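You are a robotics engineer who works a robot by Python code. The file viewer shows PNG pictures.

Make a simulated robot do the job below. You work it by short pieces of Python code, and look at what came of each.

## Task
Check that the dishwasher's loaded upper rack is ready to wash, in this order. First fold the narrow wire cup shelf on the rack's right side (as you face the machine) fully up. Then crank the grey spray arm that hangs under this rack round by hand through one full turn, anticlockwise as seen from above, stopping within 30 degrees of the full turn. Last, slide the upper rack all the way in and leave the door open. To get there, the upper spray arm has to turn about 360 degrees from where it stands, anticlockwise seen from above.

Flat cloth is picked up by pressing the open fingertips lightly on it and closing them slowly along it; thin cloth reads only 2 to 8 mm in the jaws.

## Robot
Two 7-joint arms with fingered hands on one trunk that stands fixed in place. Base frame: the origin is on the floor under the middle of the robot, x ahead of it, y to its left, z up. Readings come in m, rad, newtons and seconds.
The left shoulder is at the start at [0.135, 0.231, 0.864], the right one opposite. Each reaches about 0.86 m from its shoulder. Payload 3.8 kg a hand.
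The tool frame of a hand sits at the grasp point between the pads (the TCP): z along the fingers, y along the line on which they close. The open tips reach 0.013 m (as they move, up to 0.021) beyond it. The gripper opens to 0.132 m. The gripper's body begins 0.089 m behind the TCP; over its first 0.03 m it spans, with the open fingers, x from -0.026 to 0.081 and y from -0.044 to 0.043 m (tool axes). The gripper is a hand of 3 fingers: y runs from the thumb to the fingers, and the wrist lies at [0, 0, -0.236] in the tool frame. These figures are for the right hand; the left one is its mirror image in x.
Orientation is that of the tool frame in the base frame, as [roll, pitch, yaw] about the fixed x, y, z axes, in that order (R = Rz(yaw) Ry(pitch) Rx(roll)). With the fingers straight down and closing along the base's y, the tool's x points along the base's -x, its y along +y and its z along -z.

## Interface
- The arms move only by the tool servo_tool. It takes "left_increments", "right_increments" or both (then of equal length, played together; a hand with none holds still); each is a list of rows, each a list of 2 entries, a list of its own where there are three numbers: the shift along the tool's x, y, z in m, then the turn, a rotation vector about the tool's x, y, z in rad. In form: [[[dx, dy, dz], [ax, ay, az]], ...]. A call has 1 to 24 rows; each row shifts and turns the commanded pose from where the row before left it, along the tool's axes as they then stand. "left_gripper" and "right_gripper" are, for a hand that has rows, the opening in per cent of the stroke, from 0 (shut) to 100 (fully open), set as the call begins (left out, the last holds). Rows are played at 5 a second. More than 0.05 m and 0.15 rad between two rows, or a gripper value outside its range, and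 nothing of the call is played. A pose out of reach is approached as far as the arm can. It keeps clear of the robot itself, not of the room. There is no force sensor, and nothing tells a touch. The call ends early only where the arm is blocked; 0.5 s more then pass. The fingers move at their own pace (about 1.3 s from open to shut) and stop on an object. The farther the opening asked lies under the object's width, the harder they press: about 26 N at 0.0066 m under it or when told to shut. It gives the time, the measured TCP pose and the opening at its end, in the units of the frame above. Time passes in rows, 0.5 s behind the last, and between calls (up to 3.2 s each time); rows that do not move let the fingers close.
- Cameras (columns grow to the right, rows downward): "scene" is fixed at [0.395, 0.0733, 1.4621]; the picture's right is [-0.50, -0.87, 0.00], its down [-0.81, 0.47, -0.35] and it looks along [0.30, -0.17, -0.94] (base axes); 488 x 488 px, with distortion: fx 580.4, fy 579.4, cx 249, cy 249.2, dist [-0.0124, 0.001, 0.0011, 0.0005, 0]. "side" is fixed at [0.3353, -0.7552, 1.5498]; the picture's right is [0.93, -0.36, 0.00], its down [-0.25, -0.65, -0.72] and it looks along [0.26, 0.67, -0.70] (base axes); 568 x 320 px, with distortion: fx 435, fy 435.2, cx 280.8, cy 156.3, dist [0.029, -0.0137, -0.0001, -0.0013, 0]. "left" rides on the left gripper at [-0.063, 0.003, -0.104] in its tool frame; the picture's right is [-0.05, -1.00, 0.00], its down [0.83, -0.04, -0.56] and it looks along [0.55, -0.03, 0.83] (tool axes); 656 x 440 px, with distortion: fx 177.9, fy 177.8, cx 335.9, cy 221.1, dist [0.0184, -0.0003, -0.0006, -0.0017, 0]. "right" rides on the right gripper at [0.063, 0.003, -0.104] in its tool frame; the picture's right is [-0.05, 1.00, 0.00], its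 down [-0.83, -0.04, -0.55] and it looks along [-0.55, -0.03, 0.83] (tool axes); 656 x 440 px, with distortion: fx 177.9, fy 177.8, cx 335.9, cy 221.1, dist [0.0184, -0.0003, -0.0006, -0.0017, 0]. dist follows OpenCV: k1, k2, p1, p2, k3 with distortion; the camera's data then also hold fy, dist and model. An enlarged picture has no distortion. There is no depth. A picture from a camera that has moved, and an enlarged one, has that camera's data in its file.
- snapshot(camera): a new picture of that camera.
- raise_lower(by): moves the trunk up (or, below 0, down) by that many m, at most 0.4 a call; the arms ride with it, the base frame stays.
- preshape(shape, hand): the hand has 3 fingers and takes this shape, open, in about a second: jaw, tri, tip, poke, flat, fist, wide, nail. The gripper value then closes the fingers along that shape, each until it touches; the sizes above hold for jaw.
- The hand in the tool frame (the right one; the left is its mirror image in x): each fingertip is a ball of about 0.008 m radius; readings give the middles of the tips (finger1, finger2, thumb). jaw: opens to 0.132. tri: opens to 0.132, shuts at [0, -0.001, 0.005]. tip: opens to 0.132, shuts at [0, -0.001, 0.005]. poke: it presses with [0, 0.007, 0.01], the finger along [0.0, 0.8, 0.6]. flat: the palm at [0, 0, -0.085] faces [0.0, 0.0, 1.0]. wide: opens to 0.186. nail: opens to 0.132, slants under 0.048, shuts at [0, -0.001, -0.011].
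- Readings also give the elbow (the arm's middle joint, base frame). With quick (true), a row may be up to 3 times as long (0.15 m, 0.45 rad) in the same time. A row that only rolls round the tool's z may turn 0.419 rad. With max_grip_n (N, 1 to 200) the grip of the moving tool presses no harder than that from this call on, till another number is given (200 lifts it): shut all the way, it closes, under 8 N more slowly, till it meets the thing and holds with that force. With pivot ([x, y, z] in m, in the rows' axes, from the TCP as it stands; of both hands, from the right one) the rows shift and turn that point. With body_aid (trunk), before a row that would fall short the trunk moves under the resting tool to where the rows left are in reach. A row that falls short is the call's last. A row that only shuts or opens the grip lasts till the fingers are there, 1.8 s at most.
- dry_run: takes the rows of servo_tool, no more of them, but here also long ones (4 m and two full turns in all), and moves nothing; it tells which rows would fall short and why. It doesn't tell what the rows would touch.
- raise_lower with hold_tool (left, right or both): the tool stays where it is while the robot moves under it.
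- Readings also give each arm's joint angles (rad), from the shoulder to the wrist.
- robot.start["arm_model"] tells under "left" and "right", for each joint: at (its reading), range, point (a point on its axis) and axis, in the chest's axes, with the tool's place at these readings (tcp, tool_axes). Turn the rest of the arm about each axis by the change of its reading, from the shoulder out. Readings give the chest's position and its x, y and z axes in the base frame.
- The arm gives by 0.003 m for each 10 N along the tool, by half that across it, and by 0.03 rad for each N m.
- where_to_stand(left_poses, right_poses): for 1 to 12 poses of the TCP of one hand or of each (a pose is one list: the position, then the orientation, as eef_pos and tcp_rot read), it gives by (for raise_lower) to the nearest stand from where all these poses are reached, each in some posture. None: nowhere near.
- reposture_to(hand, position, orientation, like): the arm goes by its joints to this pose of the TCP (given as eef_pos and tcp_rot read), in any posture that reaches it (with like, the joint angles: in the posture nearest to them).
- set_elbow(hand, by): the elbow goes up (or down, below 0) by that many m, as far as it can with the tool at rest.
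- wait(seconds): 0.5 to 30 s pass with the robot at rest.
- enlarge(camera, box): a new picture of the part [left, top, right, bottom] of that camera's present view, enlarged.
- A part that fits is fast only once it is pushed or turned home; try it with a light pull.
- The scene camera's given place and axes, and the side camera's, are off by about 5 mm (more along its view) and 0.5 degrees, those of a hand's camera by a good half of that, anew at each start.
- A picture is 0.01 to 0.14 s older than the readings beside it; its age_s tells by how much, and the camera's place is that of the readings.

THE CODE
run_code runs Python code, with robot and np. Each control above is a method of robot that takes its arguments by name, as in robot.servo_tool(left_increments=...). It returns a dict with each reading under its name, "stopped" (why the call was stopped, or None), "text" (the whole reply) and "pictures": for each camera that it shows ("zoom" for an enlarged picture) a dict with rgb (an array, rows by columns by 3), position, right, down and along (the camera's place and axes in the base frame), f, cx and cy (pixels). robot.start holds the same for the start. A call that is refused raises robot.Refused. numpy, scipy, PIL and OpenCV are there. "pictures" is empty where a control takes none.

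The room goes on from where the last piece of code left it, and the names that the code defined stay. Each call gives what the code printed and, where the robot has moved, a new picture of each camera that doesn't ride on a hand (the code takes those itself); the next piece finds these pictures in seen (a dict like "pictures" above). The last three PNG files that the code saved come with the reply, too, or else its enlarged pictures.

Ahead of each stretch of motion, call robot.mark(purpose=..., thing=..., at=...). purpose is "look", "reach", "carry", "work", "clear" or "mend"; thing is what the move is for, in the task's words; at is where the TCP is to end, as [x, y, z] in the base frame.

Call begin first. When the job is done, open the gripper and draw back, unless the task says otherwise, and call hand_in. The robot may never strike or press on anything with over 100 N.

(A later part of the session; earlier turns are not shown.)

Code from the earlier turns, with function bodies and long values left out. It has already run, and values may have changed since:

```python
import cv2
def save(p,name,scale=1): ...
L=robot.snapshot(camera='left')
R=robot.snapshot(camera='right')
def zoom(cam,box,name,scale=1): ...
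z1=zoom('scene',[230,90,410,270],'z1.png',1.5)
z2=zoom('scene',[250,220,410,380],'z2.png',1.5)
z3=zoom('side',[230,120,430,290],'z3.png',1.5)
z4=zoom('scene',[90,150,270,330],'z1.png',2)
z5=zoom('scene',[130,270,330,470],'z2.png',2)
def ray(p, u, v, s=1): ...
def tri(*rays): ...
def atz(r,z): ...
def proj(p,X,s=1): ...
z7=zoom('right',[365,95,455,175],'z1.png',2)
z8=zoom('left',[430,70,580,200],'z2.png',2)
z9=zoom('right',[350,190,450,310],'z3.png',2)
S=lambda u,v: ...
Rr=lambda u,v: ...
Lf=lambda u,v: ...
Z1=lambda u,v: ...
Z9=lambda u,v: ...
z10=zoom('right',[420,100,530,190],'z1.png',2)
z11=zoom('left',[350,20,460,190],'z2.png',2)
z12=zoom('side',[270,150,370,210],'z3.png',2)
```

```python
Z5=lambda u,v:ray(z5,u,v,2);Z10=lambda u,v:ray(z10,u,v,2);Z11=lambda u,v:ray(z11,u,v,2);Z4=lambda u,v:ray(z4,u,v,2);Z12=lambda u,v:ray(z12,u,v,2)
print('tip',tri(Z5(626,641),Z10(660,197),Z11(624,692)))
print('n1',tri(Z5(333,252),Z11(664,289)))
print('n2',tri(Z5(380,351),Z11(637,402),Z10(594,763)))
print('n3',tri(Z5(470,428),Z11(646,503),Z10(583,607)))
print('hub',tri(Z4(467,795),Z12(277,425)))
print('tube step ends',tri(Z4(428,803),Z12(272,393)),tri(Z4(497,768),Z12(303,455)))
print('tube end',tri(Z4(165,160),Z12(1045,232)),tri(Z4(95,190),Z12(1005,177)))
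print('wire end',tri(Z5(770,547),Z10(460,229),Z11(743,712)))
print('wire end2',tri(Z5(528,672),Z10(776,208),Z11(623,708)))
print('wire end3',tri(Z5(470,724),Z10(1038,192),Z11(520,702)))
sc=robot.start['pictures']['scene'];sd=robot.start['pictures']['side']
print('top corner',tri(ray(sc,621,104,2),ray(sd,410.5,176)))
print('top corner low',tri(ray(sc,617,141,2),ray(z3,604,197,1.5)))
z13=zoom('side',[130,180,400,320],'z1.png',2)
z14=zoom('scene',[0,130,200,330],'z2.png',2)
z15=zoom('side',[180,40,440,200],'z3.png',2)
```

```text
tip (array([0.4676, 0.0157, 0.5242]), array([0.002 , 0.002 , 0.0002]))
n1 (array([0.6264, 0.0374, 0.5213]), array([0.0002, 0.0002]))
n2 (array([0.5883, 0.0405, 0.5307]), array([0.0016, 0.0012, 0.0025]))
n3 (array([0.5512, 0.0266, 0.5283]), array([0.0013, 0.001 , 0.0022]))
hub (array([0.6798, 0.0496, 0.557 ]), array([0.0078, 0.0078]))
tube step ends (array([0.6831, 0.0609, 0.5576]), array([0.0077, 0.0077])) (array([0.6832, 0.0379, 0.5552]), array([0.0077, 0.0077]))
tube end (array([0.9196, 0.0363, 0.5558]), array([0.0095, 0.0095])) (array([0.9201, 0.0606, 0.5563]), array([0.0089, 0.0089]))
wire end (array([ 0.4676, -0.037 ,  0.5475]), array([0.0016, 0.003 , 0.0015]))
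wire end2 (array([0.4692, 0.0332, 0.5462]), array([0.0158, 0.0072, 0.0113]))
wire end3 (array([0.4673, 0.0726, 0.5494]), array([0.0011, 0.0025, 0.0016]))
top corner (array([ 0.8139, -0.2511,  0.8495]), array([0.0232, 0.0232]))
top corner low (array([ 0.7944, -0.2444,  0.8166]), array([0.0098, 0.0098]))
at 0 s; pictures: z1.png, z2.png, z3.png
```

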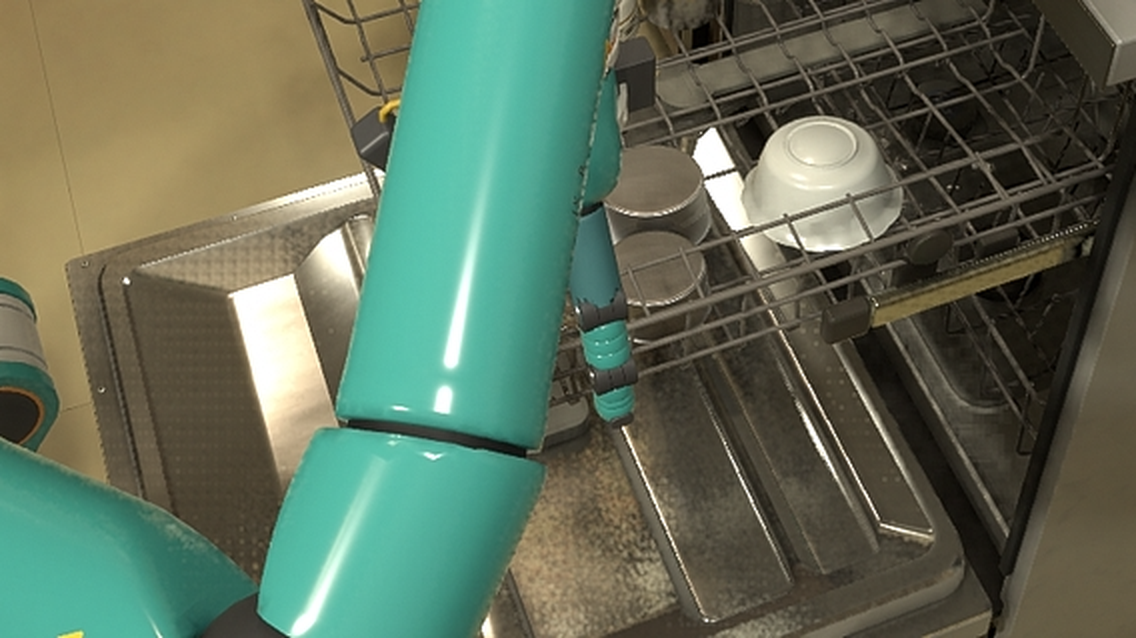

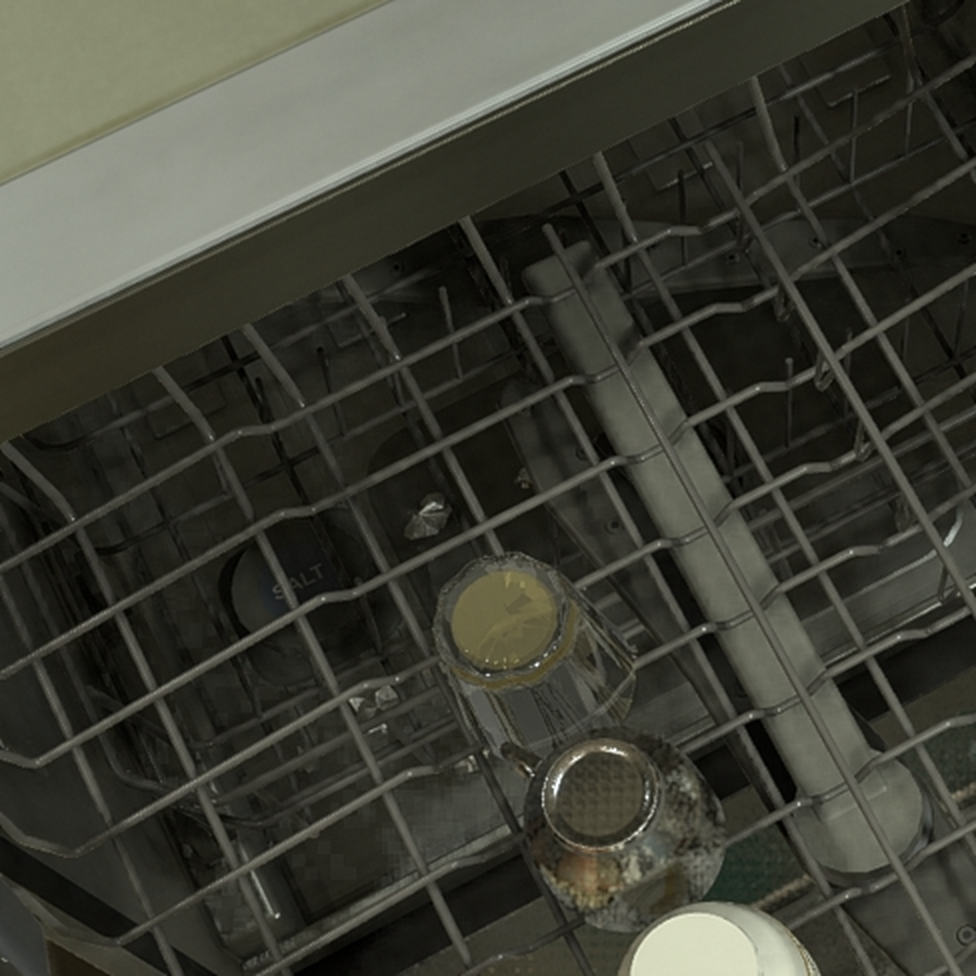

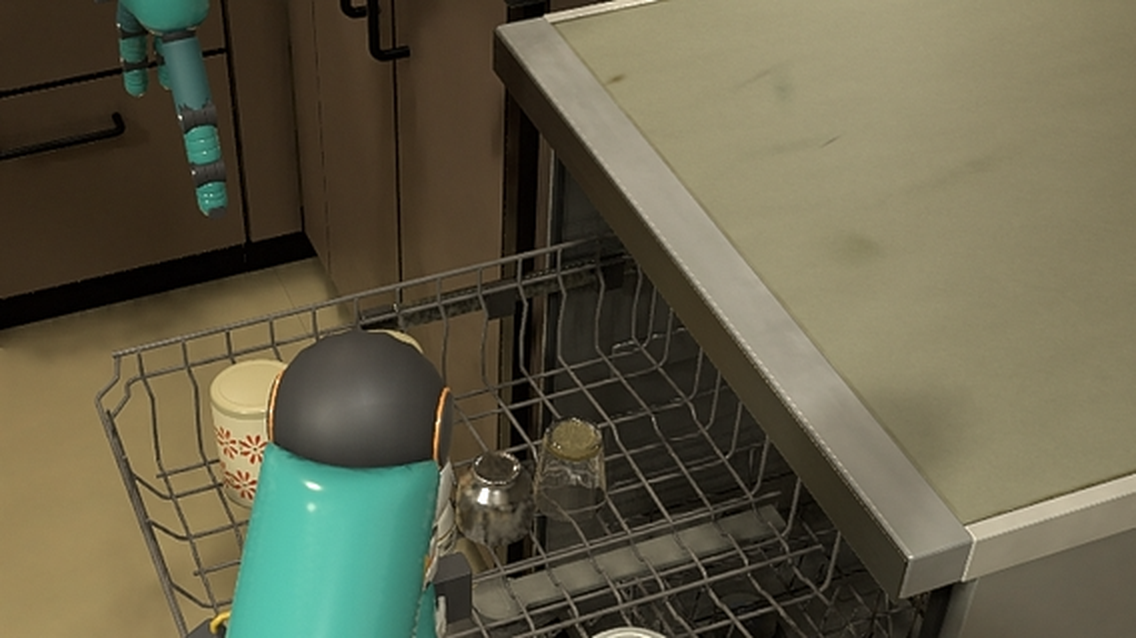

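```python
pl=L['pictures']['left'];pr=R['pictures']['right']
print('door R corner',tri(ray(sc,858,932,2),ray(pl,834,387,2),ray(pr,678,15,2)))
print('door L corner',tri(ray(z13,66,264,2),ray(pl,601,377,2)))
print('hub',tri(Z4(467,795),Z11(683,115)), 'step',tri(Z4(428,803),Z11(652,87)),tri(Z4(497,768),Z11(718,93)))
print('mcup R top',tri(S(236,287),Lf(610,228)),'mcup L top',tri(Z5(606,103),Z11(974,335)))
print('bowl top',tri(Z4(773,400),Z9(783,395)))
print('tumbler front top',tri(ray(sc,185,843,2),Z11(158,495)))
print('knee L',tri(ray(sd,122,250),ray(pl,700,447,2)))
z16=zoom('left',[290,160,450,300],'z1.png',2)
z17=zoom('scene',[380,130,488,300],'z2.png',2)
z18=zoom('side',[0,150,230,320],'z3.png',2)
```

```text
door R corner (array([ 0.2036, -0.2471,  0.177 ]), array([0.0012, 0.0012, 0.0023]))
door L corner (array([0.2147, 0.3478, 0.2007]), array([0.0043, 0.0043]))
hub (array([0.6751, 0.0501, 0.543 ]), array([0.0009, 0.0009])) step (array([0.6832, 0.061 , 0.532 ]), array([0.0002, 0.0002])) (array([0.6815, 0.0375, 0.5366]), array([0.0006, 0.0006]))
mcup R top (array([ 0.5839, -0.1295,  0.5964]), array([0.002, 0.002])) mcup L top (array([ 0.611 , -0.0599,  0.5867]), array([0.0016, 0.0016]))
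bowl top (array([ 0.7183, -0.0829,  0.6125]), array([0.0022, 0.0022]))
tumbler front top (array([0.5491, 0.236 , 0.6263]), array([0.001, 0.001]))
knee L (array([0.1653, 0.1157, 0.4302]), array([0.0034, 0.0034]))
at 0 s; pictures: z1.png, z2.png, z3.png
```

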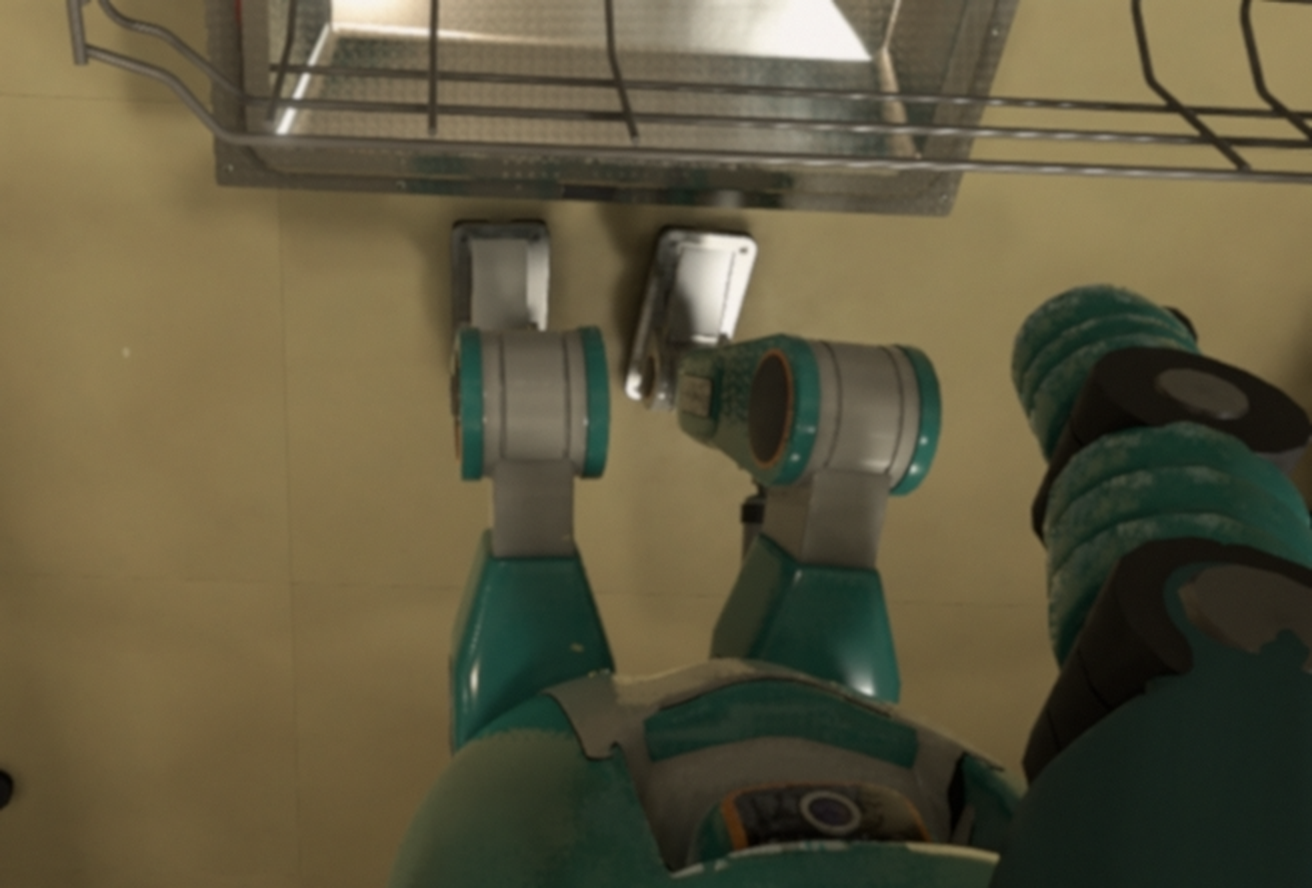

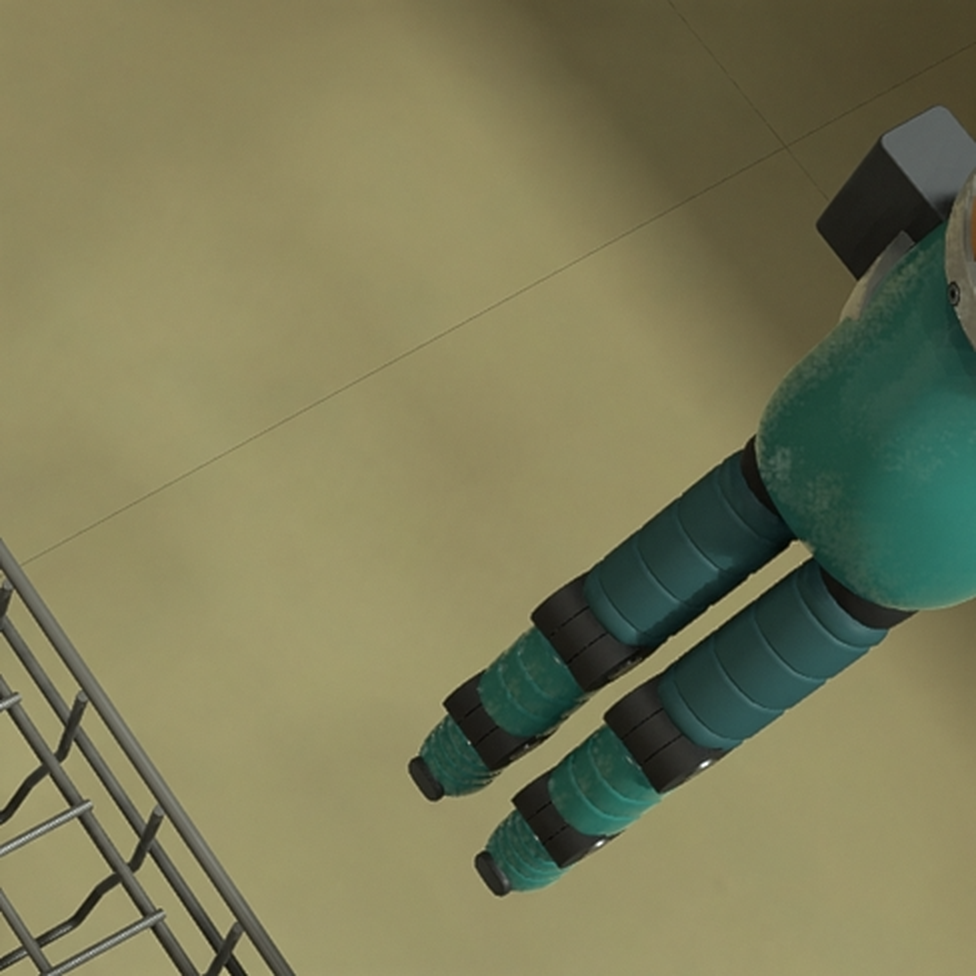

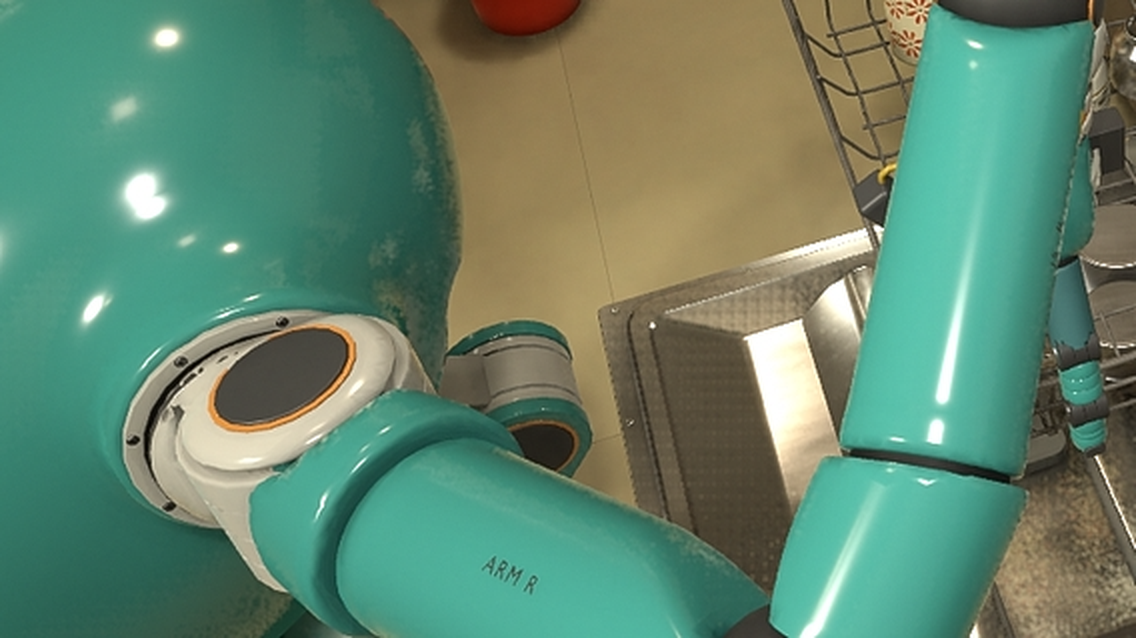

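```python
from scipy.spatial.transform import Rotation as Rot, Slerp
st=dict(robot.start)
def Rm(rpy): return Rot.from_euler('xyz',rpy).as_matrix()
def rpy(Rx): return Rot.from_matrix(Rx).as_euler('xyz')
Rt=Rm(st['right_tcp_rot']);pt=np.array(st['right_eef_pos'])
for nm,a,b in [('PIP',(705,762),(975,437)),('DIP',(600,845),(925,373))]:
    X,res=tri(ray(z17,*a,2),ray(pr,*b,2)); print(nm,np.round(Rt.T@(X-pt),4),res)
    o,d=ray(pr,*b,2); o=Rt.T@(o-pt); d=Rt.T@d
    print('  at x=.022',np.round(o+d*(0.022-o[0])/d[0],4))
for nm,b in [('tPIP',(395,505)),('tDIP',(425,435))]:
    o,d=ray(pr,*b,2); o=Rt.T@(o-pt); d=Rt.T@d
    print(nm,'  at x=.011',np.round(o+d*(0.011-o[0])/d[0],4))
AM=robot.start['arm_model']
def fk(hand,q,cp,cR):
    m=AM[hand]; T=np.eye(4); pts=[]; axs=[]
    for i in range(7):
        p=np.array(m['point'][i]);a=np.array(m['axis'][i]);a=a/np.linalg.norm(a)
        pts.append(T[:3,:3]@p+T[:3,3]); axs.append(T[:3,:3]@a)
        Rj=Rot.from_rotvec(a*(q[i]-m['at'][i])).as_matrix()
        Tj=np.eye(4);Tj[:3,:3]=Rj;Tj[:3,3]=p-Rj@p
        T=T@Tj
    tcp=T[:3,:3]@np.array(m['tcp'])+T[:3,3]
    Ra=T[:3,:3]@np.array(m['tool_axes']).T
    return cp+cR@tcp, cR@Ra, [cp+cR@p for p in pts],[cR@a for a in axs]
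cp0=np.array(st['chest position']);cR0=np.array(st['chest axes']).T
for h in ('left','right'):
    p,Rx,pts,_=fk(h,st[h+'_joint angles'],cp0,cR0)
    print(h,p.round(4),rpy(Rx).round(3));print(np.round(pts,3))
```

```text
PIP [ 0.0239  0.0582 -0.0462] [0.002 0.002]
  at x=.022 [ 0.022   0.0577 -0.0465]
DIP [ 0.0229  0.0689 -0.0122] [0.0027 0.0027]
  at x=.022 [ 0.022   0.0657 -0.0162]
tPIP   at x=.011 [ 0.011  -0.0612 -0.0473]
tDIP   at x=.011 [ 0.011  -0.0718 -0.0182]
left [0.5136 0.19   0.9218] [ 3.141e+00 -1.000e-03 -3.140e+00]
[[0.105 0.175 0.841]
 [0.135 0.232 0.864]
 [0.199 0.291 0.907]
 [0.361 0.405 1.019]
 [0.423 0.349 1.072]
 [0.514 0.19  1.158]
 [0.514 0.19  1.103]]
right [ 0.4841 -0.2695  0.8412] [-3.14   0.    -3.141]
[[ 0.105 -0.173  0.841]
 [ 0.138 -0.232  0.856]
 [ 0.188 -0.312  0.876]
 [ 0.325 -0.482  0.94 ]
 [ 0.39  -0.426  0.992]
 [ 0.484 -0.269  1.078]
 [ 0.484 -0.269  1.023]]
at 0 s; pictures: none, as the robot has not moved
```

```python
from scipy.optimize import least_squares
def upd(r):
    for k,v in r.items():
        if k not in ('pictures',): st[k]=v
    return r
def cur(h): return np.array(st[h+'_eef_pos'],float),Rm(st[h+'_tcp_rot'])
def Rtilt(th):
    t=np.radians(th); return np.array([[-1,0,0],[0,np.cos(t),-np.sin(t)],[0,-np.sin(t),-np.cos(t)]]).T
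def Rshake(psi,al,up='thumb'):
    p,a=np.radians([psi,al]); z=np.array([np.cos(p)*np.cos(a),np.sin(p)*np.cos(a),np.sin(a)])
    u=np.array([-np.cos(p)*np.sin(a),-np.sin(p)*np.sin(a),np.cos(a)])
    y=-u if up=='thumb' else u
    return np.stack([np.cross(y,z),y,z],1)
def incs(p,Rx,poses):
    rows=[]
    for q,Rq in poses:
        rows.append([list(map(float,Rx.T@(q-p))),list(map(float,Rot.from_matrix(Rx.T@Rq).as_rotvec()))]);p,Rx=q,Rq
    return rows
def ik(h,p,Rx,q0,cp,cR,elb=None,w=0.02):
    lo,hi=np.array(AM[h]['range']).T
    def f(q):
        a,Ra,pts,_=fk(h,q,cp,cR)
        r=[*(a-p)*10,*Rot.from_matrix(Rx.T@Ra).as_rotvec()*2,*(q-q0)*w*0.2]
        if elb is not None: r+=list((pts[3]-elb)*0.3)
        return r
    s=least_squares(f,np.clip(q0,lo+1e-3,hi-1e-3),bounds=(lo,hi))
    a,Ra,pts,_=fk(h,s.x,cp,cR)
    return s.x,np.linalg.norm(a-p),np.linalg.norm(Rot.from_matrix(Rx.T@Ra).as_rotvec()),pts
np.set_printoptions(precision=3,suppress=True,linewidth=160)
p,Rx=cur('left')
d=robot.dry_run(left_increments=incs(p,Rx,[(np.array([0.51,-0.16,0.69]),Rtilt(55)),(np.array([0.51,-0.175,0.665]),Rtilt(55))]))
print(d['text']); print(d.keys())
p,Rx=cur('right')
for up in ('thumb','fing'):
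    d=robot.dry_run(right_increments=incs(p,Rx,[(np.array([0.50,-0.36,0.57]),Rshake(45,10,up))]))
    print(up,d['text'])
    poses=[[*(np.array([0.677+0.085*np.cos(a),0.05+0.085*np.sin(a),0.52])-Rshake(35,12,up)@np.array([0,-0.102 if up=='thumb' else 0.102,-0.013])),*rpy(Rshake(35,12,up))] for a in np.linspace(0,2*np.pi,8,endpoint=False)]
    print(robot.where_to_stand(right_poses=[list(map(float,x)) for x in poses])['text'])
```

```text
every row is in reach
left fingertips at the last pose, as now bent (base frame): [[0.522, -0.136, 0.601], [0.498, -0.136, 0.601], [0.51, -0.221, 0.723]]
dict_keys(['stopped', 'text', 'every row is in reach', 'left fingertips at the last pose, as now bent (base frame)', 'pictures'])
thumb right hand would fall short: row 1 (row 1: joint 4 at its end (1 is at the shoulder); short by 0.196 m and 1.798 rad; another posture of the arm reaches the last pose; with body_aid the robot looks for a place from which the rows are in reach)
right fingertips at the last pose, as now bent (base frame): [[0.521, -0.358, 0.498], [0.504, -0.341, 0.498], [0.494, -0.368, 0.644]]
by: None
fing right hand would fall short: row 1 (row 1: joint 3, 5 at its end (1 is at the shoulder); short by 0.085 m and 0.559 rad; another posture of the arm reaches the last pose; with body_aid the robot looks for a place from which the rows are in reach)
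right fingertips at the last pose, as now bent (base frame): [[0.486, -0.359, 0.644], [0.503, -0.376, 0.644], [0.512, -0.35, 0.497]]
by: None
at 0 s; pictures: scene, side
```

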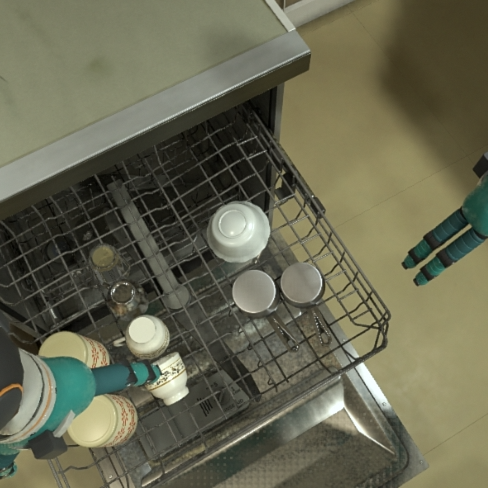

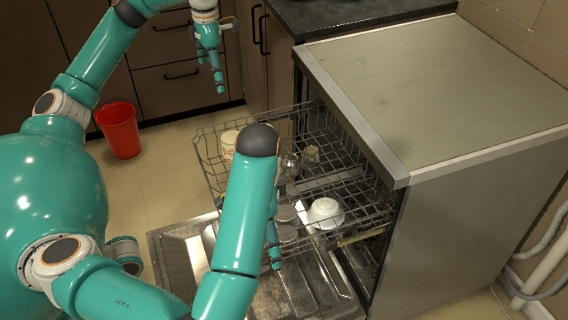

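```python
HUB=np.array([0.677,0.05])
def wts(h,poses):
    r=robot.where_to_stand(**{h+'_poses':[list(map(float,[*p,*rpy(Rx)])) for p,Rx in poses]})
    return r['text'].replace('\n',' | ')
def circ(r,psi,al,tip,n=8,up='thumb',z=0.52,angs=None):
    Rx=Rshake(psi,al,up)
    angs=np.linspace(0,2*np.pi,n,endpoint=False) if angs is None else np.radians(angs)
    return [(np.array([HUB[0]+r*np.cos(a),HUB[1]+r*np.sin(a),z])-Rx@np.array(tip),Rx) for a in angs]
wide=[0,-0.102,-0.013]; jaw=[0,-0.075,0.004]
import time
t=time.time()
for a in (0,45,90,135,180,225,270,315):
    print(a,'R',wts('right',circ(0.085,35,12,wide,angs=[a])),' L',wts('left',circ(0.085,-25,12,wide,angs=[a])))
print(time.time()-t)
```

```text
0 R by: None  L by: -0.1
45 R by: None  L by: -0.1
90 R by: -0.1  L by: -0.1
135 R by: -0.1  L by: -0.1
180 R by: -0.1  L by: -0.1
225 R by: -0.1  L by: -0.1
270 R by: -0.1  L by: -0.1
315 R by: -0.1  L by: -0.1
1.787580966949463
at 0 s; pictures: scene, side
```

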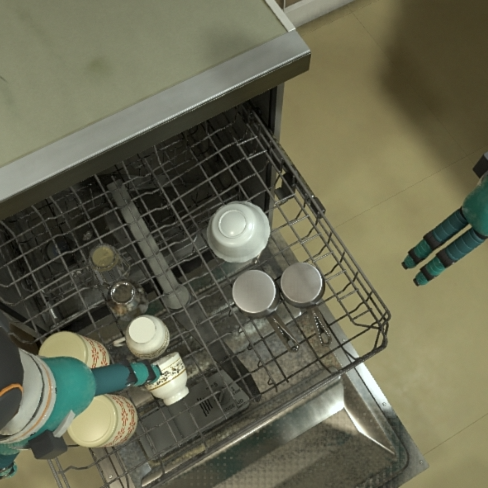

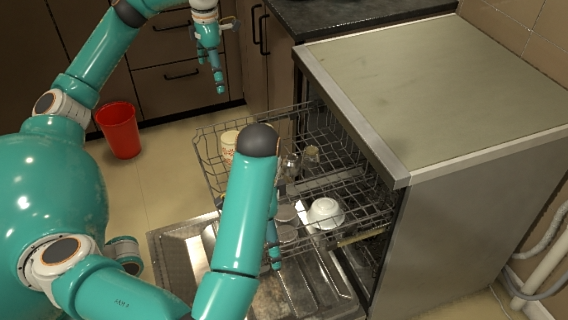

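```python
def probe(dirv,h='right'):
    dirv=np.array(dirv,float);dirv/=np.linalg.norm(dirv)
    s0=np.array([0.135,-0.232,0.76])
    z=dirv; y=np.array([0,1.0,0]);y-=z*(y@z);y/=np.linalg.norm(y);Rx=np.stack([np.cross(y,z),y,z],1)
    lo,hi=0.55,0.72;last=None
    for i in range(7):
        m=(lo+hi)/2
        r=wts(h,[(s0+dirv*(m+0.236),Rx)])
        if 'None' in r: hi=m
        else: lo=m;last=r
    return s0+dirv*lo,last
P=[]
for dv in ([1,0,-0.5],[1,0,-1],[0.5,0,-1],[0.7,-0.7,-0.7],[1,0.3,-0.6],[0.1,-0.6,-1],[-0.3,-0.5,-1]):
    x,l=probe(dv);P.append(x);print(dv,x,l)
P=np.array(P)
s=least_squares(lambda c:np.linalg.norm(P-c[:3],axis=1)-c[3],[0.135,-0.232,0.76,0.62]);print(s.x,s.fun)
```

```text
[1, 0, -0.5] [ 0.698 -0.232  0.478] by: -0.1
[1, 0, -1] [ 0.578 -0.232  0.317] by: -0.1
[0.5, 0, -1] [ 0.412 -0.232  0.205] by: -0.1
[0.7, -0.7, -0.7] [ 0.493 -0.59   0.402] by: -0.1
[1, 0.3, -0.6] [ 0.657 -0.075  0.447] by: -0.1
[0.1, -0.6, -1] [ 0.187 -0.543  0.241] by: -0.1
[-0.3, -0.5, -1] [-0.019 -0.489  0.246] by: -0.1
[ 0.169 -0.232  0.746  0.593] [-0.  0. -0.  0.  0.  0. -0.]
at 0 s; pictures: scene, side
```

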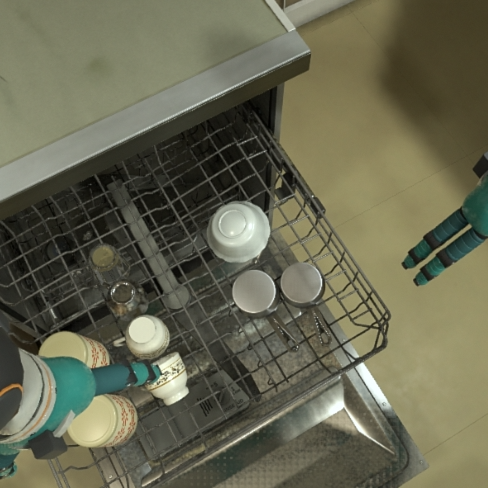

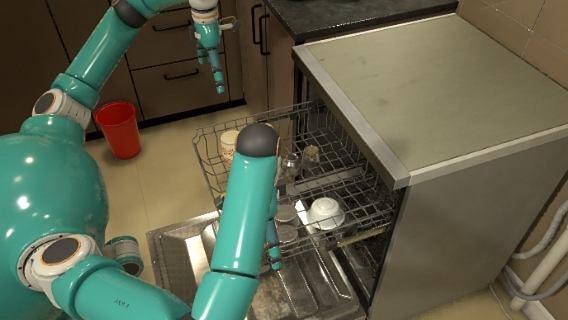

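```python
cpL=np.array([0.135,0,0.704]);cRL=Rot.from_euler('y',52,degrees=True).as_matrix()
rng=np.random.default_rng(0)
def sols(h,p,Rx,cp,cR,elb,n=12):
    lo,hi=np.array(AM[h]['range']).T;out=[]
    for i in range(n):
        q0=rng.uniform(lo,hi)
        q,e,er,pts=ik(h,p,Rx,q0,cp,cR,elb=elb,w=0.0)
        if e<0.005 and er<0.02 and not any(np.abs(q-o[0]).max()<0.15 for o in out): out.append((q,pts[3]))
    return out
for h,psi,sg in (('right',35,-1),('left',-25,1)):
  for up in ('thumb','fing'):
    tip=[0,-0.102,-0.013] if up=='thumb' else [0,0.102,-0.013]
    for a in (0,180):
        (p,Rx),=circ(0.085,psi,12,tip,up=up,angs=[a])
        for q,e in sols(h,p,Rx,cpL,cRL,np.array([0.3,sg*0.33,0.42]),n=8): print(h,up,a,q,e)
```

```text
right thumb 0 [ 1.484  0.389 -0.618  1.134  0.925  0.331  2.745] [ 0.373 -0.25   0.428]
right thumb 0 [ 2.199 -0.401  2.152  1.136 -2.478  1.286 -2.425] [ 0.38  -0.011  0.568]
right thumb 0 [ 1.414  0.247 -0.35   1.129  0.152  0.24  -3.002] [ 0.347 -0.219  0.411]
right thumb 0 [ 1.484  0.389 -0.617  1.135 -2.218 -0.331 -0.396] [ 0.373 -0.25   0.428]
right thumb 180 [ 0.911  0.135 -0.358  1.749  2.862 -0.056  0.292] [ 0.183 -0.231  0.357]
right thumb 180 [ 1.237  0.602 -0.928  1.766 -1.427 -0.625 -1.239] [ 0.308 -0.334  0.405]
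right thumb 180 [ 0.914  0.142 -0.365  1.748 -0.12   0.055 -3.002] [ 0.185 -0.233  0.357]
right fing 0 [ 1.395  0.178 -0.232  1.129  2.862 -0.244 -2.677] [ 0.337 -0.202  0.406]
right fing 0 [ 1.484  0.389 -0.618  1.134  0.925  0.331 -0.396] [ 0.373 -0.25   0.428]
right fing 0 [ 1.484  0.389 -0.617  1.135 -2.217 -0.331  2.745] [ 0.373 -0.25   0.428]
right fing 180 [ 1.237  0.602 -0.929  1.766 -1.427 -0.625  1.902] [ 0.308 -0.334  0.405]
right fing 180 [ 1.237  0.602 -0.929  1.766  1.715  0.626 -1.239] [ 0.308 -0.334  0.405]
left thumb 0 [ 1.252  0.232 -0.101  1.323  2.862 -0.167  0.438] [0.303 0.237 0.386]
left thumb 0 [ 1.331  0.506 -0.501  1.328  1.234  0.337  2.416] [0.34  0.303 0.413]
left thumb 0 [ 1.331  0.506 -0.502  1.328 -1.906 -0.337 -0.726] [0.34  0.303 0.413]
left thumb 0 [ 1.257  0.277 -0.163  1.323  0.075  0.162 -3.002] [0.307 0.248 0.388]
left thumb 180 [ 1.093  0.766 -0.841  1.907  1.733  0.745  1.901] [0.274 0.395 0.417]
left thumb 180 [ 1.093  0.766 -0.841  1.908 -1.409 -0.745 -1.241] [0.274 0.395 0.417]
left thumb 180 [ 0.769  0.163 -0.204  1.889  2.862 -0.058  0.297] [0.141 0.255 0.358]
left thumb 180 [ 0.77   0.172 -0.21   1.889 -0.116  0.056 -3.002] [0.142 0.258 0.358]
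left fing 0 [ 1.332  0.506 -0.502  1.329 -1.905 -0.338  2.414] [0.34  0.303 0.413]
left fing 0 [ 1.332  0.506 -0.502  1.328  1.236  0.337 -0.726] [0.34  0.303 0.413]
left fing 0 [ 1.252  0.232 -0.101  1.323  2.862 -0.167 -2.704] [0.303 0.236 0.386]
left fing 180 [ 0.769  0.163 -0.204  1.889  2.862 -0.058 -2.845] [0.141 0.255 0.358]
left fing 180 [ 1.093  0.766 -0.842  1.908 -1.409 -0.746  1.9  ] [0.275 0.395 0.417]
left fing 180 [ 1.093  0.766 -0.842  1.907  1.733  0.745 -1.241] [0.275 0.395 0.417]
at 0 s; pictures: none, as the robot has not moved
```

```python
def smooth_path(p0,R0,wps,n):
    # polyline with rounded corners (Bezier through control points), slerp on rotation, eased
    P=np.array([p0]+[w[0] for w in wps]);Rs=[R0]+[w[1] for w in wps]
    def bez(t):
        Q=[x.copy() for x in P];RR=[Rot.from_matrix(r) for r in Rs]
        while len(Q)>1:
            Q=[(1-t)*Q[i]+t*Q[i+1] for i in range(len(Q)-1)]
            RR=[RR[i]*Rot.from_rotvec(t*(RR[i].inv()*RR[i+1]).as_rotvec()) for i in range(len(RR)-1)]
        return Q[0],RR[0].as_matrix()
    ts=np.linspace(0,1,201);B=[bez(t) for t in ts]
    c=[0]
    for a,b in zip(B[:-1],B[1:]):
        c.append(c[-1]+np.hypot(np.linalg.norm(b[0]-a[0])/0.05,np.linalg.norm(Rot.from_matrix(a[1].T@b[1]).as_rotvec())/0.15))
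    c=np.array(c)/c[-1]
    w=np.ones(n); 
    if n>=6: w[0]=0.5;w[-1]=0.35;w[-2]=0.7
    s=np.cumsum(w)/w.sum()
    return [bez(np.interp(x,c,ts)) for x in s]
def chk(rows): return max(np.linalg.norm(r[0]) for r in rows),max(np.linalg.norm(r[1]) for r in rows)
p,Rx=cur('right')
for up in ('fing','thumb'):
  for tgt,psi,al in (([0.50,-0.32,0.57],30,10),([0.55,-0.34,0.57],20,10),([0.55,-0.34,0.60],20,0),([0.58,-0.36,0.57],0,10),([0.50,-0.34,0.57],60,10)):
    for via in (None,1):
        w=[(np.array(tgt),Rshake(psi,al,up))]
        if via: w=[(np.array([0.62,-0.42,0.75]),Rot.from_euler('y',-70,degrees=True).as_matrix()@Rtilt(0))]+w
        rows=incs(p,Rx,smooth_path(p,Rx,w,22))
        d=robot.dry_run(right_increments=rows)
        print(up,tgt,psi,al,via,np.round(chk(rows),3),d['text'].split('\n')[0][:170])
```

```text
fing [0.5, -0.32, 0.57] 30 10 None [0.013 0.095] right hand would fall short: row 16, 17, 18, 19, 20, 21, 22 (row 16: joint 3, 5 at its end (1 is at the shoulder); short by 0.014 m and 0.105 rad; another posture of the 
fing [0.5, -0.32, 0.57] 30 10 1 [0.02  0.115] every row is in reach
fing [0.55, -0.34, 0.57] 20 10 None [0.014 0.099] right hand would fall short: row 15, 16, 17, 18, 19, 20, 21, 22 (row 15: joint 3, 5 at its end (1 is at the shoulder); short by 0.007 m and 0.052 rad; another posture of 
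fing [0.55, -0.34, 0.57] 20 10 1 [0.02  0.117] right hand would fall short: row 14 (row 14: joint 3 at its end (1 is at the shoulder); short by 0.005 m and 0.035 rad; another posture of the arm reaches the last pose; 
fing [0.55, -0.34, 0.6] 20 0 None [0.013 0.093] right hand would fall short: row 17, 18, 19, 20, 21, 22 (row 17: joint 3 at its end (1 is at the shoulder); short by 0.011 m and 0.087 rad; another posture of the arm rea
fing [0.55, -0.34, 0.6] 20 0 1 [0.019 0.113] every row is in reach
fing [0.58, -0.36, 0.57] 0 10 None [0.015 0.107] every row is in reach
fing [0.58, -0.36, 0.57] 0 10 1 [0.021 0.122] every row is in reach
fing [0.5, -0.34, 0.57] 60 10 None [0.014 0.088] right hand would fall short: row 15, 16, 17, 18, 19, 20, 21, 22 (row 15: joint 3, 5 at its end (1 is at the shoulder); short by 0.01 m and 0.07 rad; another posture of th
fing [0.5, -0.34, 0.57] 60 10 1 [0.02  0.114] right hand would fall short: row 15, 16, 17, 18, 19, 20, 21, 22 (row 15: joint 3, 5 at its end (1 is at the shoulder); short by 0.016 m and 0.122 rad; another posture of 
thumb [0.5, -0.32, 0.57] 30 10 None [0.013 0.121] right hand would fall short: row 7, 8, 9, 10, 11, 12, 13, 14, 15, 16, 17, 18, 19, 20, 21, 22 (row 7: joint 4 at its end (1 is at the shoulder); short by 0.005 m and 0.052
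thumb [0.5, -0.32, 0.57] 30 10 1 [0.022 0.133] every row is in reach
thumb [0.55, -0.34, 0.57] 20 10 None [0.014 0.116] right hand would fall short: row 8, 9, 10, 11, 12, 13, 14, 15, 16, 17, 18, 19, 20, 21, 22 (row 8: joint 4 at its end (1 is at the shoulder); short by 0.005 m and 0.052 ra
thumb [0.55, -0.34, 0.57] 20 10 1 [0.021 0.129] every row is in reach
thumb [0.55, -0.34, 0.6] 20 0 None [0.013 0.112] right hand would fall short: row 10, 11, 12, 13, 14, 15, 16, 17, 18, 19, 20, 21, 22 (row 10: joint 4, 6 at its end (1 is at the shoulder); short by 0.013 m and 0.122 rad;
thumb [0.55, -0.34, 0.6] 20 0 1 [0.021 0.127] every row is in reach
thumb [0.58, -0.36, 0.57] 0 10 None [0.015 0.107] right hand would fall short: row 10, 11, 12, 13, 14, 15, 16, 17, 18, 19, 20, 21, 22 (row 10: joint 4 at its end (1 is at the shoulder); short by 0.013 m and 0.087 rad; an
thumb [0.58, -0.36, 0.57] 0 10 1 [0.021 0.123] every row is in reach
thumb [0.5, -0.34, 0.57] 60 10 None [0.014 0.137] right hand would fall short: row 7, 8, 9, 10, 11, 12, 13, 14, 15, 16, 17, 18, 19, 20, 21, 22 (row 7: joint 4 at its end (1 is at the shoulder); short by 0.004 m and 0.035
thumb [0.5, -0.34, 0.57] 60 10 1 [0.023 0.147] every row is in reach
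at 0 s; pictures: scene, side
```

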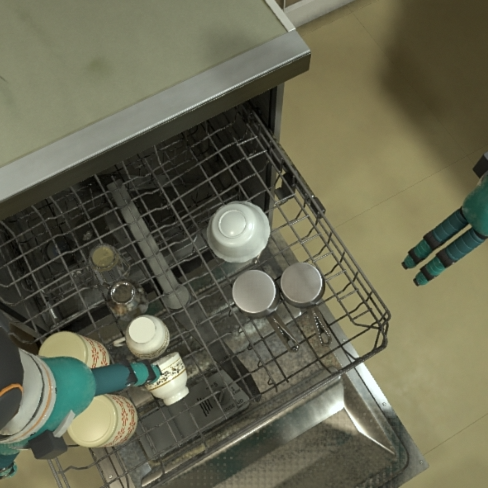

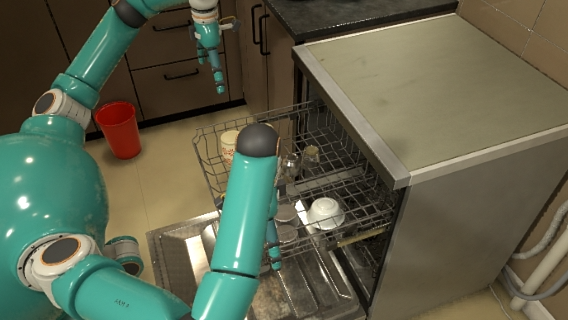

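```python
def sim(h,q,poses,cp,cR,sub=3):
    q=np.array(q,float);lo,hi=np.array(AM[h]['range']).T;out=[]
    for p,Rx in poses:
        for it in range(25):
            a,Ra,pts,axs=fk(h,q,cp,cR)
            e=np.r_[p-a,Rot.from_matrix(Rx@Ra.T).as_rotvec()*0.3]
            if np.linalg.norm(e)<2e-4: break
            J=np.array([np.r_[np.cross(axs[i],a-pts[i]),axs[i]*0.3] for i in range(7)]).T
            free=np.ones(7,bool)
            for k in range(3):
                Jf=J*free; dq=Jf.T@np.linalg.solve(Jf@Jf.T+1e-4*np.eye(6),e)
                bad=((q+dq>hi)&(dq>0)|(q+dq<lo)&(dq<0))&free
                if not bad.any(): break
                free&=~bad
            q=np.clip(q+dq*min(1,0.1/np.abs(dq).max()),lo,hi)
        out.append((q.copy(),pts[3],pts[5],np.linalg.norm(e)))
    return out
p,Rx=cur('right')
for via,va in (([0.62,-0.42,0.75],-70),([0.70,-0.50,0.80],-80),([0.66,-0.36,0.80],-80),([0.62,-0.55,0.85],-90)):
    w=[(np.array(via),Rot.from_euler('y',va,degrees=True).as_matrix()@Rtilt(0)),(np.array([0.54,-0.37,0.57]),Rshake(35,10))]
    path=smooth_path(p,Rx,w,24);rows=incs(p,Rx,path)
    print(via,chk(rows),robot.dry_run(right_increments=rows)['text'].split('\n')[0][:150])
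    o=sim('right',st['right_joint angles'],path,cp0,cR0)
    for x in o[3::4]: print('  ',x[0],x[1],x[2],round(x[3],3))
```

```text
[0.62, -0.42, 0.75] (np.float64(0.020095469641201565), np.float64(0.12297353204460239)) every row is in reach
   [ 2.173  1.801 -0.931  2.139  1.692 -1.612 -0.708] [ 0.246 -0.526  0.934] [ 0.432 -0.31   1.026] 0.0
   [ 1.956  2.119 -1.125  2.419  1.126 -0.954 -0.664] [ 0.153 -0.541  0.949] [ 0.378 -0.346  0.919] 0.0
   [ 1.868  2.144 -1.626  2.464 -0.22  -0.712 -0.045] [ 0.144 -0.544  0.941] [ 0.345 -0.383  0.788] 0.0
   [ 1.715  1.932 -1.914  2.218 -1.176 -1.034  0.281] [ 0.199 -0.547  0.903] [ 0.335 -0.427  0.666] 0.0
   [ 1.577  1.703 -1.996  1.879 -1.572 -1.33   0.174] [ 0.247 -0.539  0.85 ] [ 0.341 -0.473  0.574] 0.0
   [ 1.513  1.576 -2.025  1.65  -1.764 -1.446 -0.011] [ 0.267 -0.53   0.815] [ 0.349 -0.504  0.529] 0.0
[0.7, -0.5, 0.8] (np.float64(0.02469414597778835), np.float64(0.12788232350491538)) every row is in reach
   [ 2.19   1.783 -0.925  2.037  1.693 -1.646 -0.782] [ 0.252 -0.524  0.934] [ 0.448 -0.327  1.043] 0.0
   [ 1.983  2.105 -1.107  2.248  1.256 -0.918 -0.828] [ 0.157 -0.541  0.947] [ 0.407 -0.378  0.946] 0.0
   [ 2.043  2.156 -1.697  2.289 -0.169 -0.525 -0.054] [ 0.138 -0.546  0.933] [ 0.381 -0.422  0.809] 0.0
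   [ 1.989  1.945 -2.116  2.068 -1.276 -0.958  0.471] [ 0.197 -0.547  0.906] [ 0.368 -0.462  0.676] 0.0
   [ 1.796  1.675 -2.23   1.791 -1.57  -1.388  0.27 ] [ 0.263 -0.532  0.858] [ 0.36  -0.493  0.578] 0.0
   [ 1.685  1.534 -2.265  1.643 -1.702 -1.527 -0.023] [ 0.287 -0.52   0.821] [ 0.349 -0.504  0.529] 0.0
[0.66, -0.36, 0.8] (np.float64(0.017878131307530847), np.float64(0.12438872211003195)) every row is in reach
   [ 2.217  1.726 -0.918  2.117  1.672 -1.662 -0.655] [ 0.268 -0.517  0.934] [ 0.435 -0.293  1.039] 0.0
   [ 1.99   2.006 -1.041  2.409  1.11  -1.075 -0.59 ] [ 0.187 -0.54   0.94 ] [ 0.387 -0.318  0.937] 0.0
   [ 1.759  2.066 -1.41   2.479 -0.141 -0.81  -0.051] [ 0.171 -0.543  0.938] [ 0.36  -0.355  0.802] 0.0
   [ 1.538  1.897 -1.65   2.237 -1.121 -1.043  0.242] [ 0.209 -0.546  0.897] [ 0.352 -0.407  0.674] 0.0
   [ 1.398  1.708 -1.743  1.89  -1.595 -1.273  0.17 ] [ 0.239 -0.542  0.843] [ 0.352 -0.465  0.578] 0.0
   [ 1.334  1.597 -1.787  1.654 -1.816 -1.379  0.004] [ 0.25  -0.536  0.809] [ 0.349 -0.504  0.529] 0.0
[0.62, -0.55, 0.85] (np.float64(0.023618469298098296), np.float64(0.1301932150576973)) right hand would fall short: row 15 (row 15: joint 1, 2, 3 at its end (1 is at the shoulder); short by 0.007 m and 0.052 rad; another posture of the a
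   [ 2.209  1.865 -0.904  2.09   1.741 -1.643 -0.789] [ 0.226 -0.532  0.94 ] [ 0.421 -0.336  1.054] 0.0
   [ 2.086  2.282 -1.168  2.324  1.352 -0.858 -0.908] [ 0.099 -0.538  0.953] [ 0.363 -0.398  0.963] 0.0
   [ 2.503  2.411 -2.03   2.34   0.038 -0.374 -0.42 ] [ 0.06  -0.545  0.885] [ 0.337 -0.449  0.824] 0.0
   [ 2.481  2.151 -2.554  2.068 -1.517 -0.861  0.589] [ 0.133 -0.553  0.893] [ 0.338 -0.487  0.685] 0.0
   [ 2.03   1.648 -2.562  1.781 -1.564 -1.529  0.303] [ 0.275 -0.526  0.872] [ 0.347 -0.507  0.582] 0.0
   [ 1.867  1.445 -2.553  1.634 -1.599 -1.653 -0.032] [ 0.316 -0.503  0.826] [ 0.349 -0.504  0.529] 0.0
at 0 s; pictures: scene, side
```

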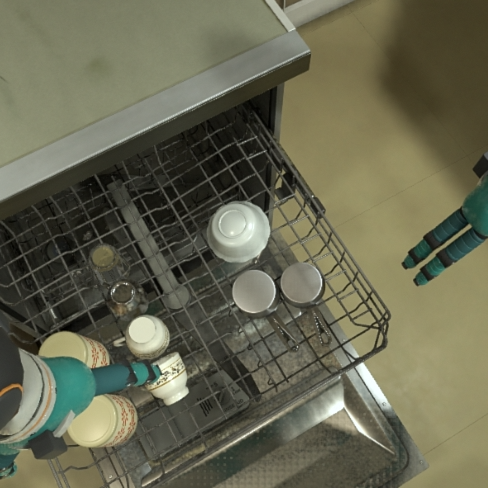

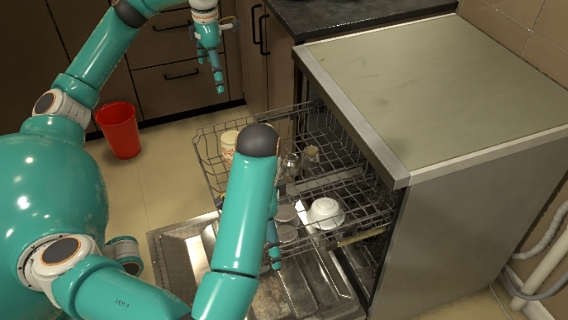

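```python
q0=np.array(st['right_joint angles'])
PT=np.array([0.54,-0.37,0.57]);RT=Rshake(35,10)
for up in ('thumb',):
  for q,e in sols('right',PT,Rshake(35,10,up),cp0,cR0,np.array([0.12,-0.42,0.55]),n=14):
    print(up,q,e)
    for t in np.linspace(0,1,9)[1:-1]:
        a,Ra,pts,_=fk('right',q0+t*(q-q0),cp0,cR0)
        print('    ',a,'z',Ra[:,2],'thumb',a+Ra@[0,-0.075,0.004],'fing',a+Ra@[0,0.075,0.004],'elb',pts[3])
```

```text
thumb [ 0.427  0.51   0.517  1.631  2.328 -0.929  1.427] [ 0.07  -0.4    0.557]
     [ 0.494 -0.204  0.804] z [-0.092  0.212 -0.973] thumb [ 0.48  -0.275  0.785] fing [ 0.506 -0.13   0.814] elb [ 0.356 -0.467  0.897]
     [ 0.494 -0.146  0.775] z [-0.202  0.45  -0.87 ] thumb [ 0.462 -0.207  0.746] fing [ 0.524 -0.081  0.797] elb [ 0.372 -0.455  0.84 ]
     [ 0.495 -0.104  0.757] z [-0.279  0.683 -0.675] thumb [ 0.442 -0.148  0.728] fing [ 0.546 -0.054  0.781] elb [ 0.37  -0.446  0.775]
     [ 0.506 -0.087  0.748] z [-0.263  0.874 -0.408] thumb [ 0.436 -0.11   0.733] fing [ 0.574 -0.057  0.759] elb [ 0.346 -0.44   0.708]
     [ 0.53  -0.102  0.734] z [-0.117  0.986 -0.122] thumb [ 0.456 -0.105  0.746] fing [ 0.603 -0.091  0.72 ] elb [ 0.3   -0.434  0.646]
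     [ 0.558 -0.156  0.702] z [0.155 0.982 0.108] thumb [ 0.497 -0.147  0.745] fing [ 0.621 -0.157  0.66 ] elb [ 0.236 -0.426  0.597]
     [ 0.57  -0.247  0.645] z [0.496 0.841 0.215] thumb [ 0.535 -0.239  0.711] fing [ 0.609 -0.249  0.581] elb [ 0.157 -0.416  0.566]
thumb [ 0.428  0.51   0.518  1.631 -0.814  0.929 -1.715] [ 0.07  -0.4    0.557]
     [ 0.598 -0.204  0.818] z [ 0.35   0.211 -0.913] thumb [ 0.61  -0.276  0.801] fing [ 0.589 -0.13   0.827] elb [ 0.356 -0.467  0.897]
     [ 0.694 -0.162  0.824] z [ 0.645  0.383 -0.662] thumb [ 0.72  -0.229  0.803] fing [ 0.674 -0.091  0.839] elb [ 0.372 -0.455  0.84 ]
     [ 0.759 -0.16   0.844] z [ 0.839  0.446 -0.31 ] thumb [ 0.794 -0.225  0.831] fing [ 0.731 -0.091  0.854] elb [ 0.37  -0.446  0.775]
     [ 0.785 -0.2    0.854] z [0.918 0.395 0.044] thumb [ 0.818 -0.267  0.857] fing [ 0.759 -0.13   0.852] elb [ 0.346 -0.44   0.708]
     [ 0.769 -0.261  0.838] z [0.895 0.314 0.318] thumb [ 0.789 -0.329  0.861] fing [ 0.756 -0.19   0.817] elb [ 0.3   -0.434  0.646]
     [ 0.719 -0.315  0.785] z [0.833 0.31  0.459] thumb [ 0.72  -0.374  0.831] fing [ 0.723 -0.252  0.743] elb [ 0.236 -0.426  0.597]
     [ 0.644 -0.348  0.694] z [0.805 0.417 0.422] thumb [ 0.634 -0.384  0.759] fing [ 0.66  -0.308  0.633] elb [ 0.157 -0.416  0.566]
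thumb [ 0.281  1.053 -0.009  1.622 -2.862 -0.759  0.637] [ 0.085 -0.517  0.668]
     [ 0.608 -0.318  0.799] z [ 0.364 -0.186 -0.913] thumb [ 0.582 -0.388  0.799] fing [ 0.637 -0.249  0.792] elb [ 0.34  -0.481  0.899]
     [ 0.697 -0.388  0.79 ] z [ 0.625 -0.434 -0.649] thumb [ 0.655 -0.45   0.785] fing [ 0.744 -0.33   0.79 ] elb [ 0.344 -0.483  0.852]
     [ 0.736 -0.455  0.808] z [ 0.735 -0.631 -0.248] thumb [ 0.688 -0.512  0.796] fing [ 0.789 -0.403  0.817] elb [ 0.333 -0.487  0.802]
     [ 0.728 -0.49   0.834] z [ 0.722 -0.662  0.203] thumb [ 0.683 -0.549  0.824] fing [ 0.78  -0.437  0.846] elb [ 0.307 -0.494  0.754]
     [ 0.693 -0.479  0.844] z [ 0.668 -0.467  0.58 ] thumb [ 0.652 -0.542  0.849] fing [ 0.74  -0.421  0.845] elb [ 0.267 -0.502  0.713]
     [ 0.65  -0.431  0.81 ] z [ 0.664 -0.088  0.742] thumb [ 0.614 -0.49   0.84 ] fing [ 0.691 -0.373  0.785] elb [ 0.215 -0.509  0.682]
     [ 0.604 -0.38   0.714] z [0.734 0.321 0.599] thumb [ 0.578 -0.419  0.773] fing [ 0.635 -0.338  0.66 ] elb [ 0.152 -0.515  0.667]
at 0 s; pictures: none, as the robot has not moved
```

```python
def show(r):
    upd(r)
    print('stopped:',r['stopped'])
    for h in ('left','right'):
        p,Rx=cur(h)
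        print(h,p,'rpy',np.array(st[h+'_tcp_rot']),'open',st[h+'_opening'],'elbow',st[h+'_elbow']);print('   q',st[h+'_joint angles']);print('   tips',np.array([p+Rx@np.array(t) for t in st[h+'_fingertips']]).round(4).tolist(),st[h+'_fingertips'])
    print('chest',st['chest position'],st['chest axes'][0],st['trunk travel left (down, up)'],'t',st['time'])
p,Rx=cur('right')
w=[(np.array([0.63,-0.42,0.76]),Rot.from_euler('y',-72,degrees=True).as_matrix()@Rtilt(0)),(np.array([0.55,-0.37,0.57]),Rshake(35,10))]
pathR=smooth_path(p,Rx,w,22);rowsR=incs(p,Rx,pathR)
p,Rx=cur('left')
FT=np.array([0,0.0475,0.012])
tgt=np.array([0.51,-0.118,0.649])-Rtilt(55)@FT
pathL=smooth_path(p,Rx,[(np.array([0.51,-0.02,0.80]),Rtilt(35)),(tgt,Rtilt(55))],22);rowsL=incs(p,Rx,pathL)
print(chk(rowsR),chk(rowsL))
d=robot.dry_run(left_increments=rowsL,right_increments=rowsR);print(d['text'])
o=sim('left',st['left_joint angles'],pathL,cp0,cR0)
for x in o[3::6]: print('  ',x[0],x[1],x[2],round(x[3],3))
if d['text'].startswith('every row') and max(chk(rowsR)[1],chk(rowsL)[1])<0.15:
    robot.mark(purpose='reach',thing='wire cup shelf',at=list(map(float,tgt)))
    show(robot.servo_tool(left_increments=rowsL,right_increments=rowsR,left_gripper=60))
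    pl=robot.snapshot(camera='left')['pictures']['left'];pr=robot.snapshot(camera='right')['pictures']['right']
    save(pl,'l.png',2);save(pr,'r.png',2)
```

```text
(np.float64(0.0218009157701309), np.float64(0.13513591281079249)) (np.float64(0.01972381307896432), np.float64(0.047755456403489174))
every row is in reach
left fingertips at the last pose, as now bent (base frame): [[0.522, -0.097, 0.631], [0.498, -0.097, 0.631], [0.51, -0.182, 0.753]]
right fingertips at the last pose, as now bent (base frame): [[0.572, -0.372, 0.498], [0.558, -0.352, 0.498], [0.543, -0.377, 0.645]]
   [ 2.702  1.237 -1.306  1.667 -1.015  1.782 -0.427] [0.371 0.406 1.002] [0.513 0.171 1.121] 0.0
   [ 2.528  1.202 -1.28   1.829 -1.04   1.353 -0.331] [0.392 0.402 0.965] [0.511 0.138 1.039] 0.0
   [ 2.327  1.095 -1.302  1.922 -1.192  0.911 -0.271] [0.419 0.383 0.913] [0.51  0.099 0.934] 0.0
   [ 2.146  0.934 -1.357  1.886 -1.383  0.563 -0.256] [0.44  0.348 0.85 ] [0.51  0.058 0.83 ] 0.0
stopped: None
left [ 0.508 -0.136  0.695] rpy [-2.187  0.002 -3.14 ] open 0.078 elbow [0.4427, 0.3497, 0.848]
   q [2.149, 0.934, -1.358, 1.89, -1.396, 0.565, -0.241]
   tips [[0.5206, -0.112, 0.6532], [0.496, -0.1128, 0.6531], [0.5089, -0.1666, 0.7319]] [[-0.0121, 0.0475, 0.0046], [0.0125, 0.0471, 0.0053], [-0.0004, -0.0483, 0.0036]]
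right [ 0.551 -0.374  0.57 ] rpy [-1.396  0.001 -0.958] open 0.1317 elbow [0.2722, -0.5292, 0.8135]
   q [1.539, 1.566, -2.035, 1.623, -1.756, -1.435, 0.012]
   tips [[0.5729, -0.373, 0.4987], [0.5583, -0.3534, 0.4988], [0.5433, -0.3791, 0.6449]] [[0.0124, 0.0735, 0.0058], [-0.0121, 0.0733, 0.0052], [0.0002, -0.0753, 0.0039]]
chest [0.0899, 0.0008, 0.8537] [0.7506, 0.0, -0.6608] [-0.15, 0.332] t 5.0
at 5 s; pictures: scene, side, l.png, r.png
```

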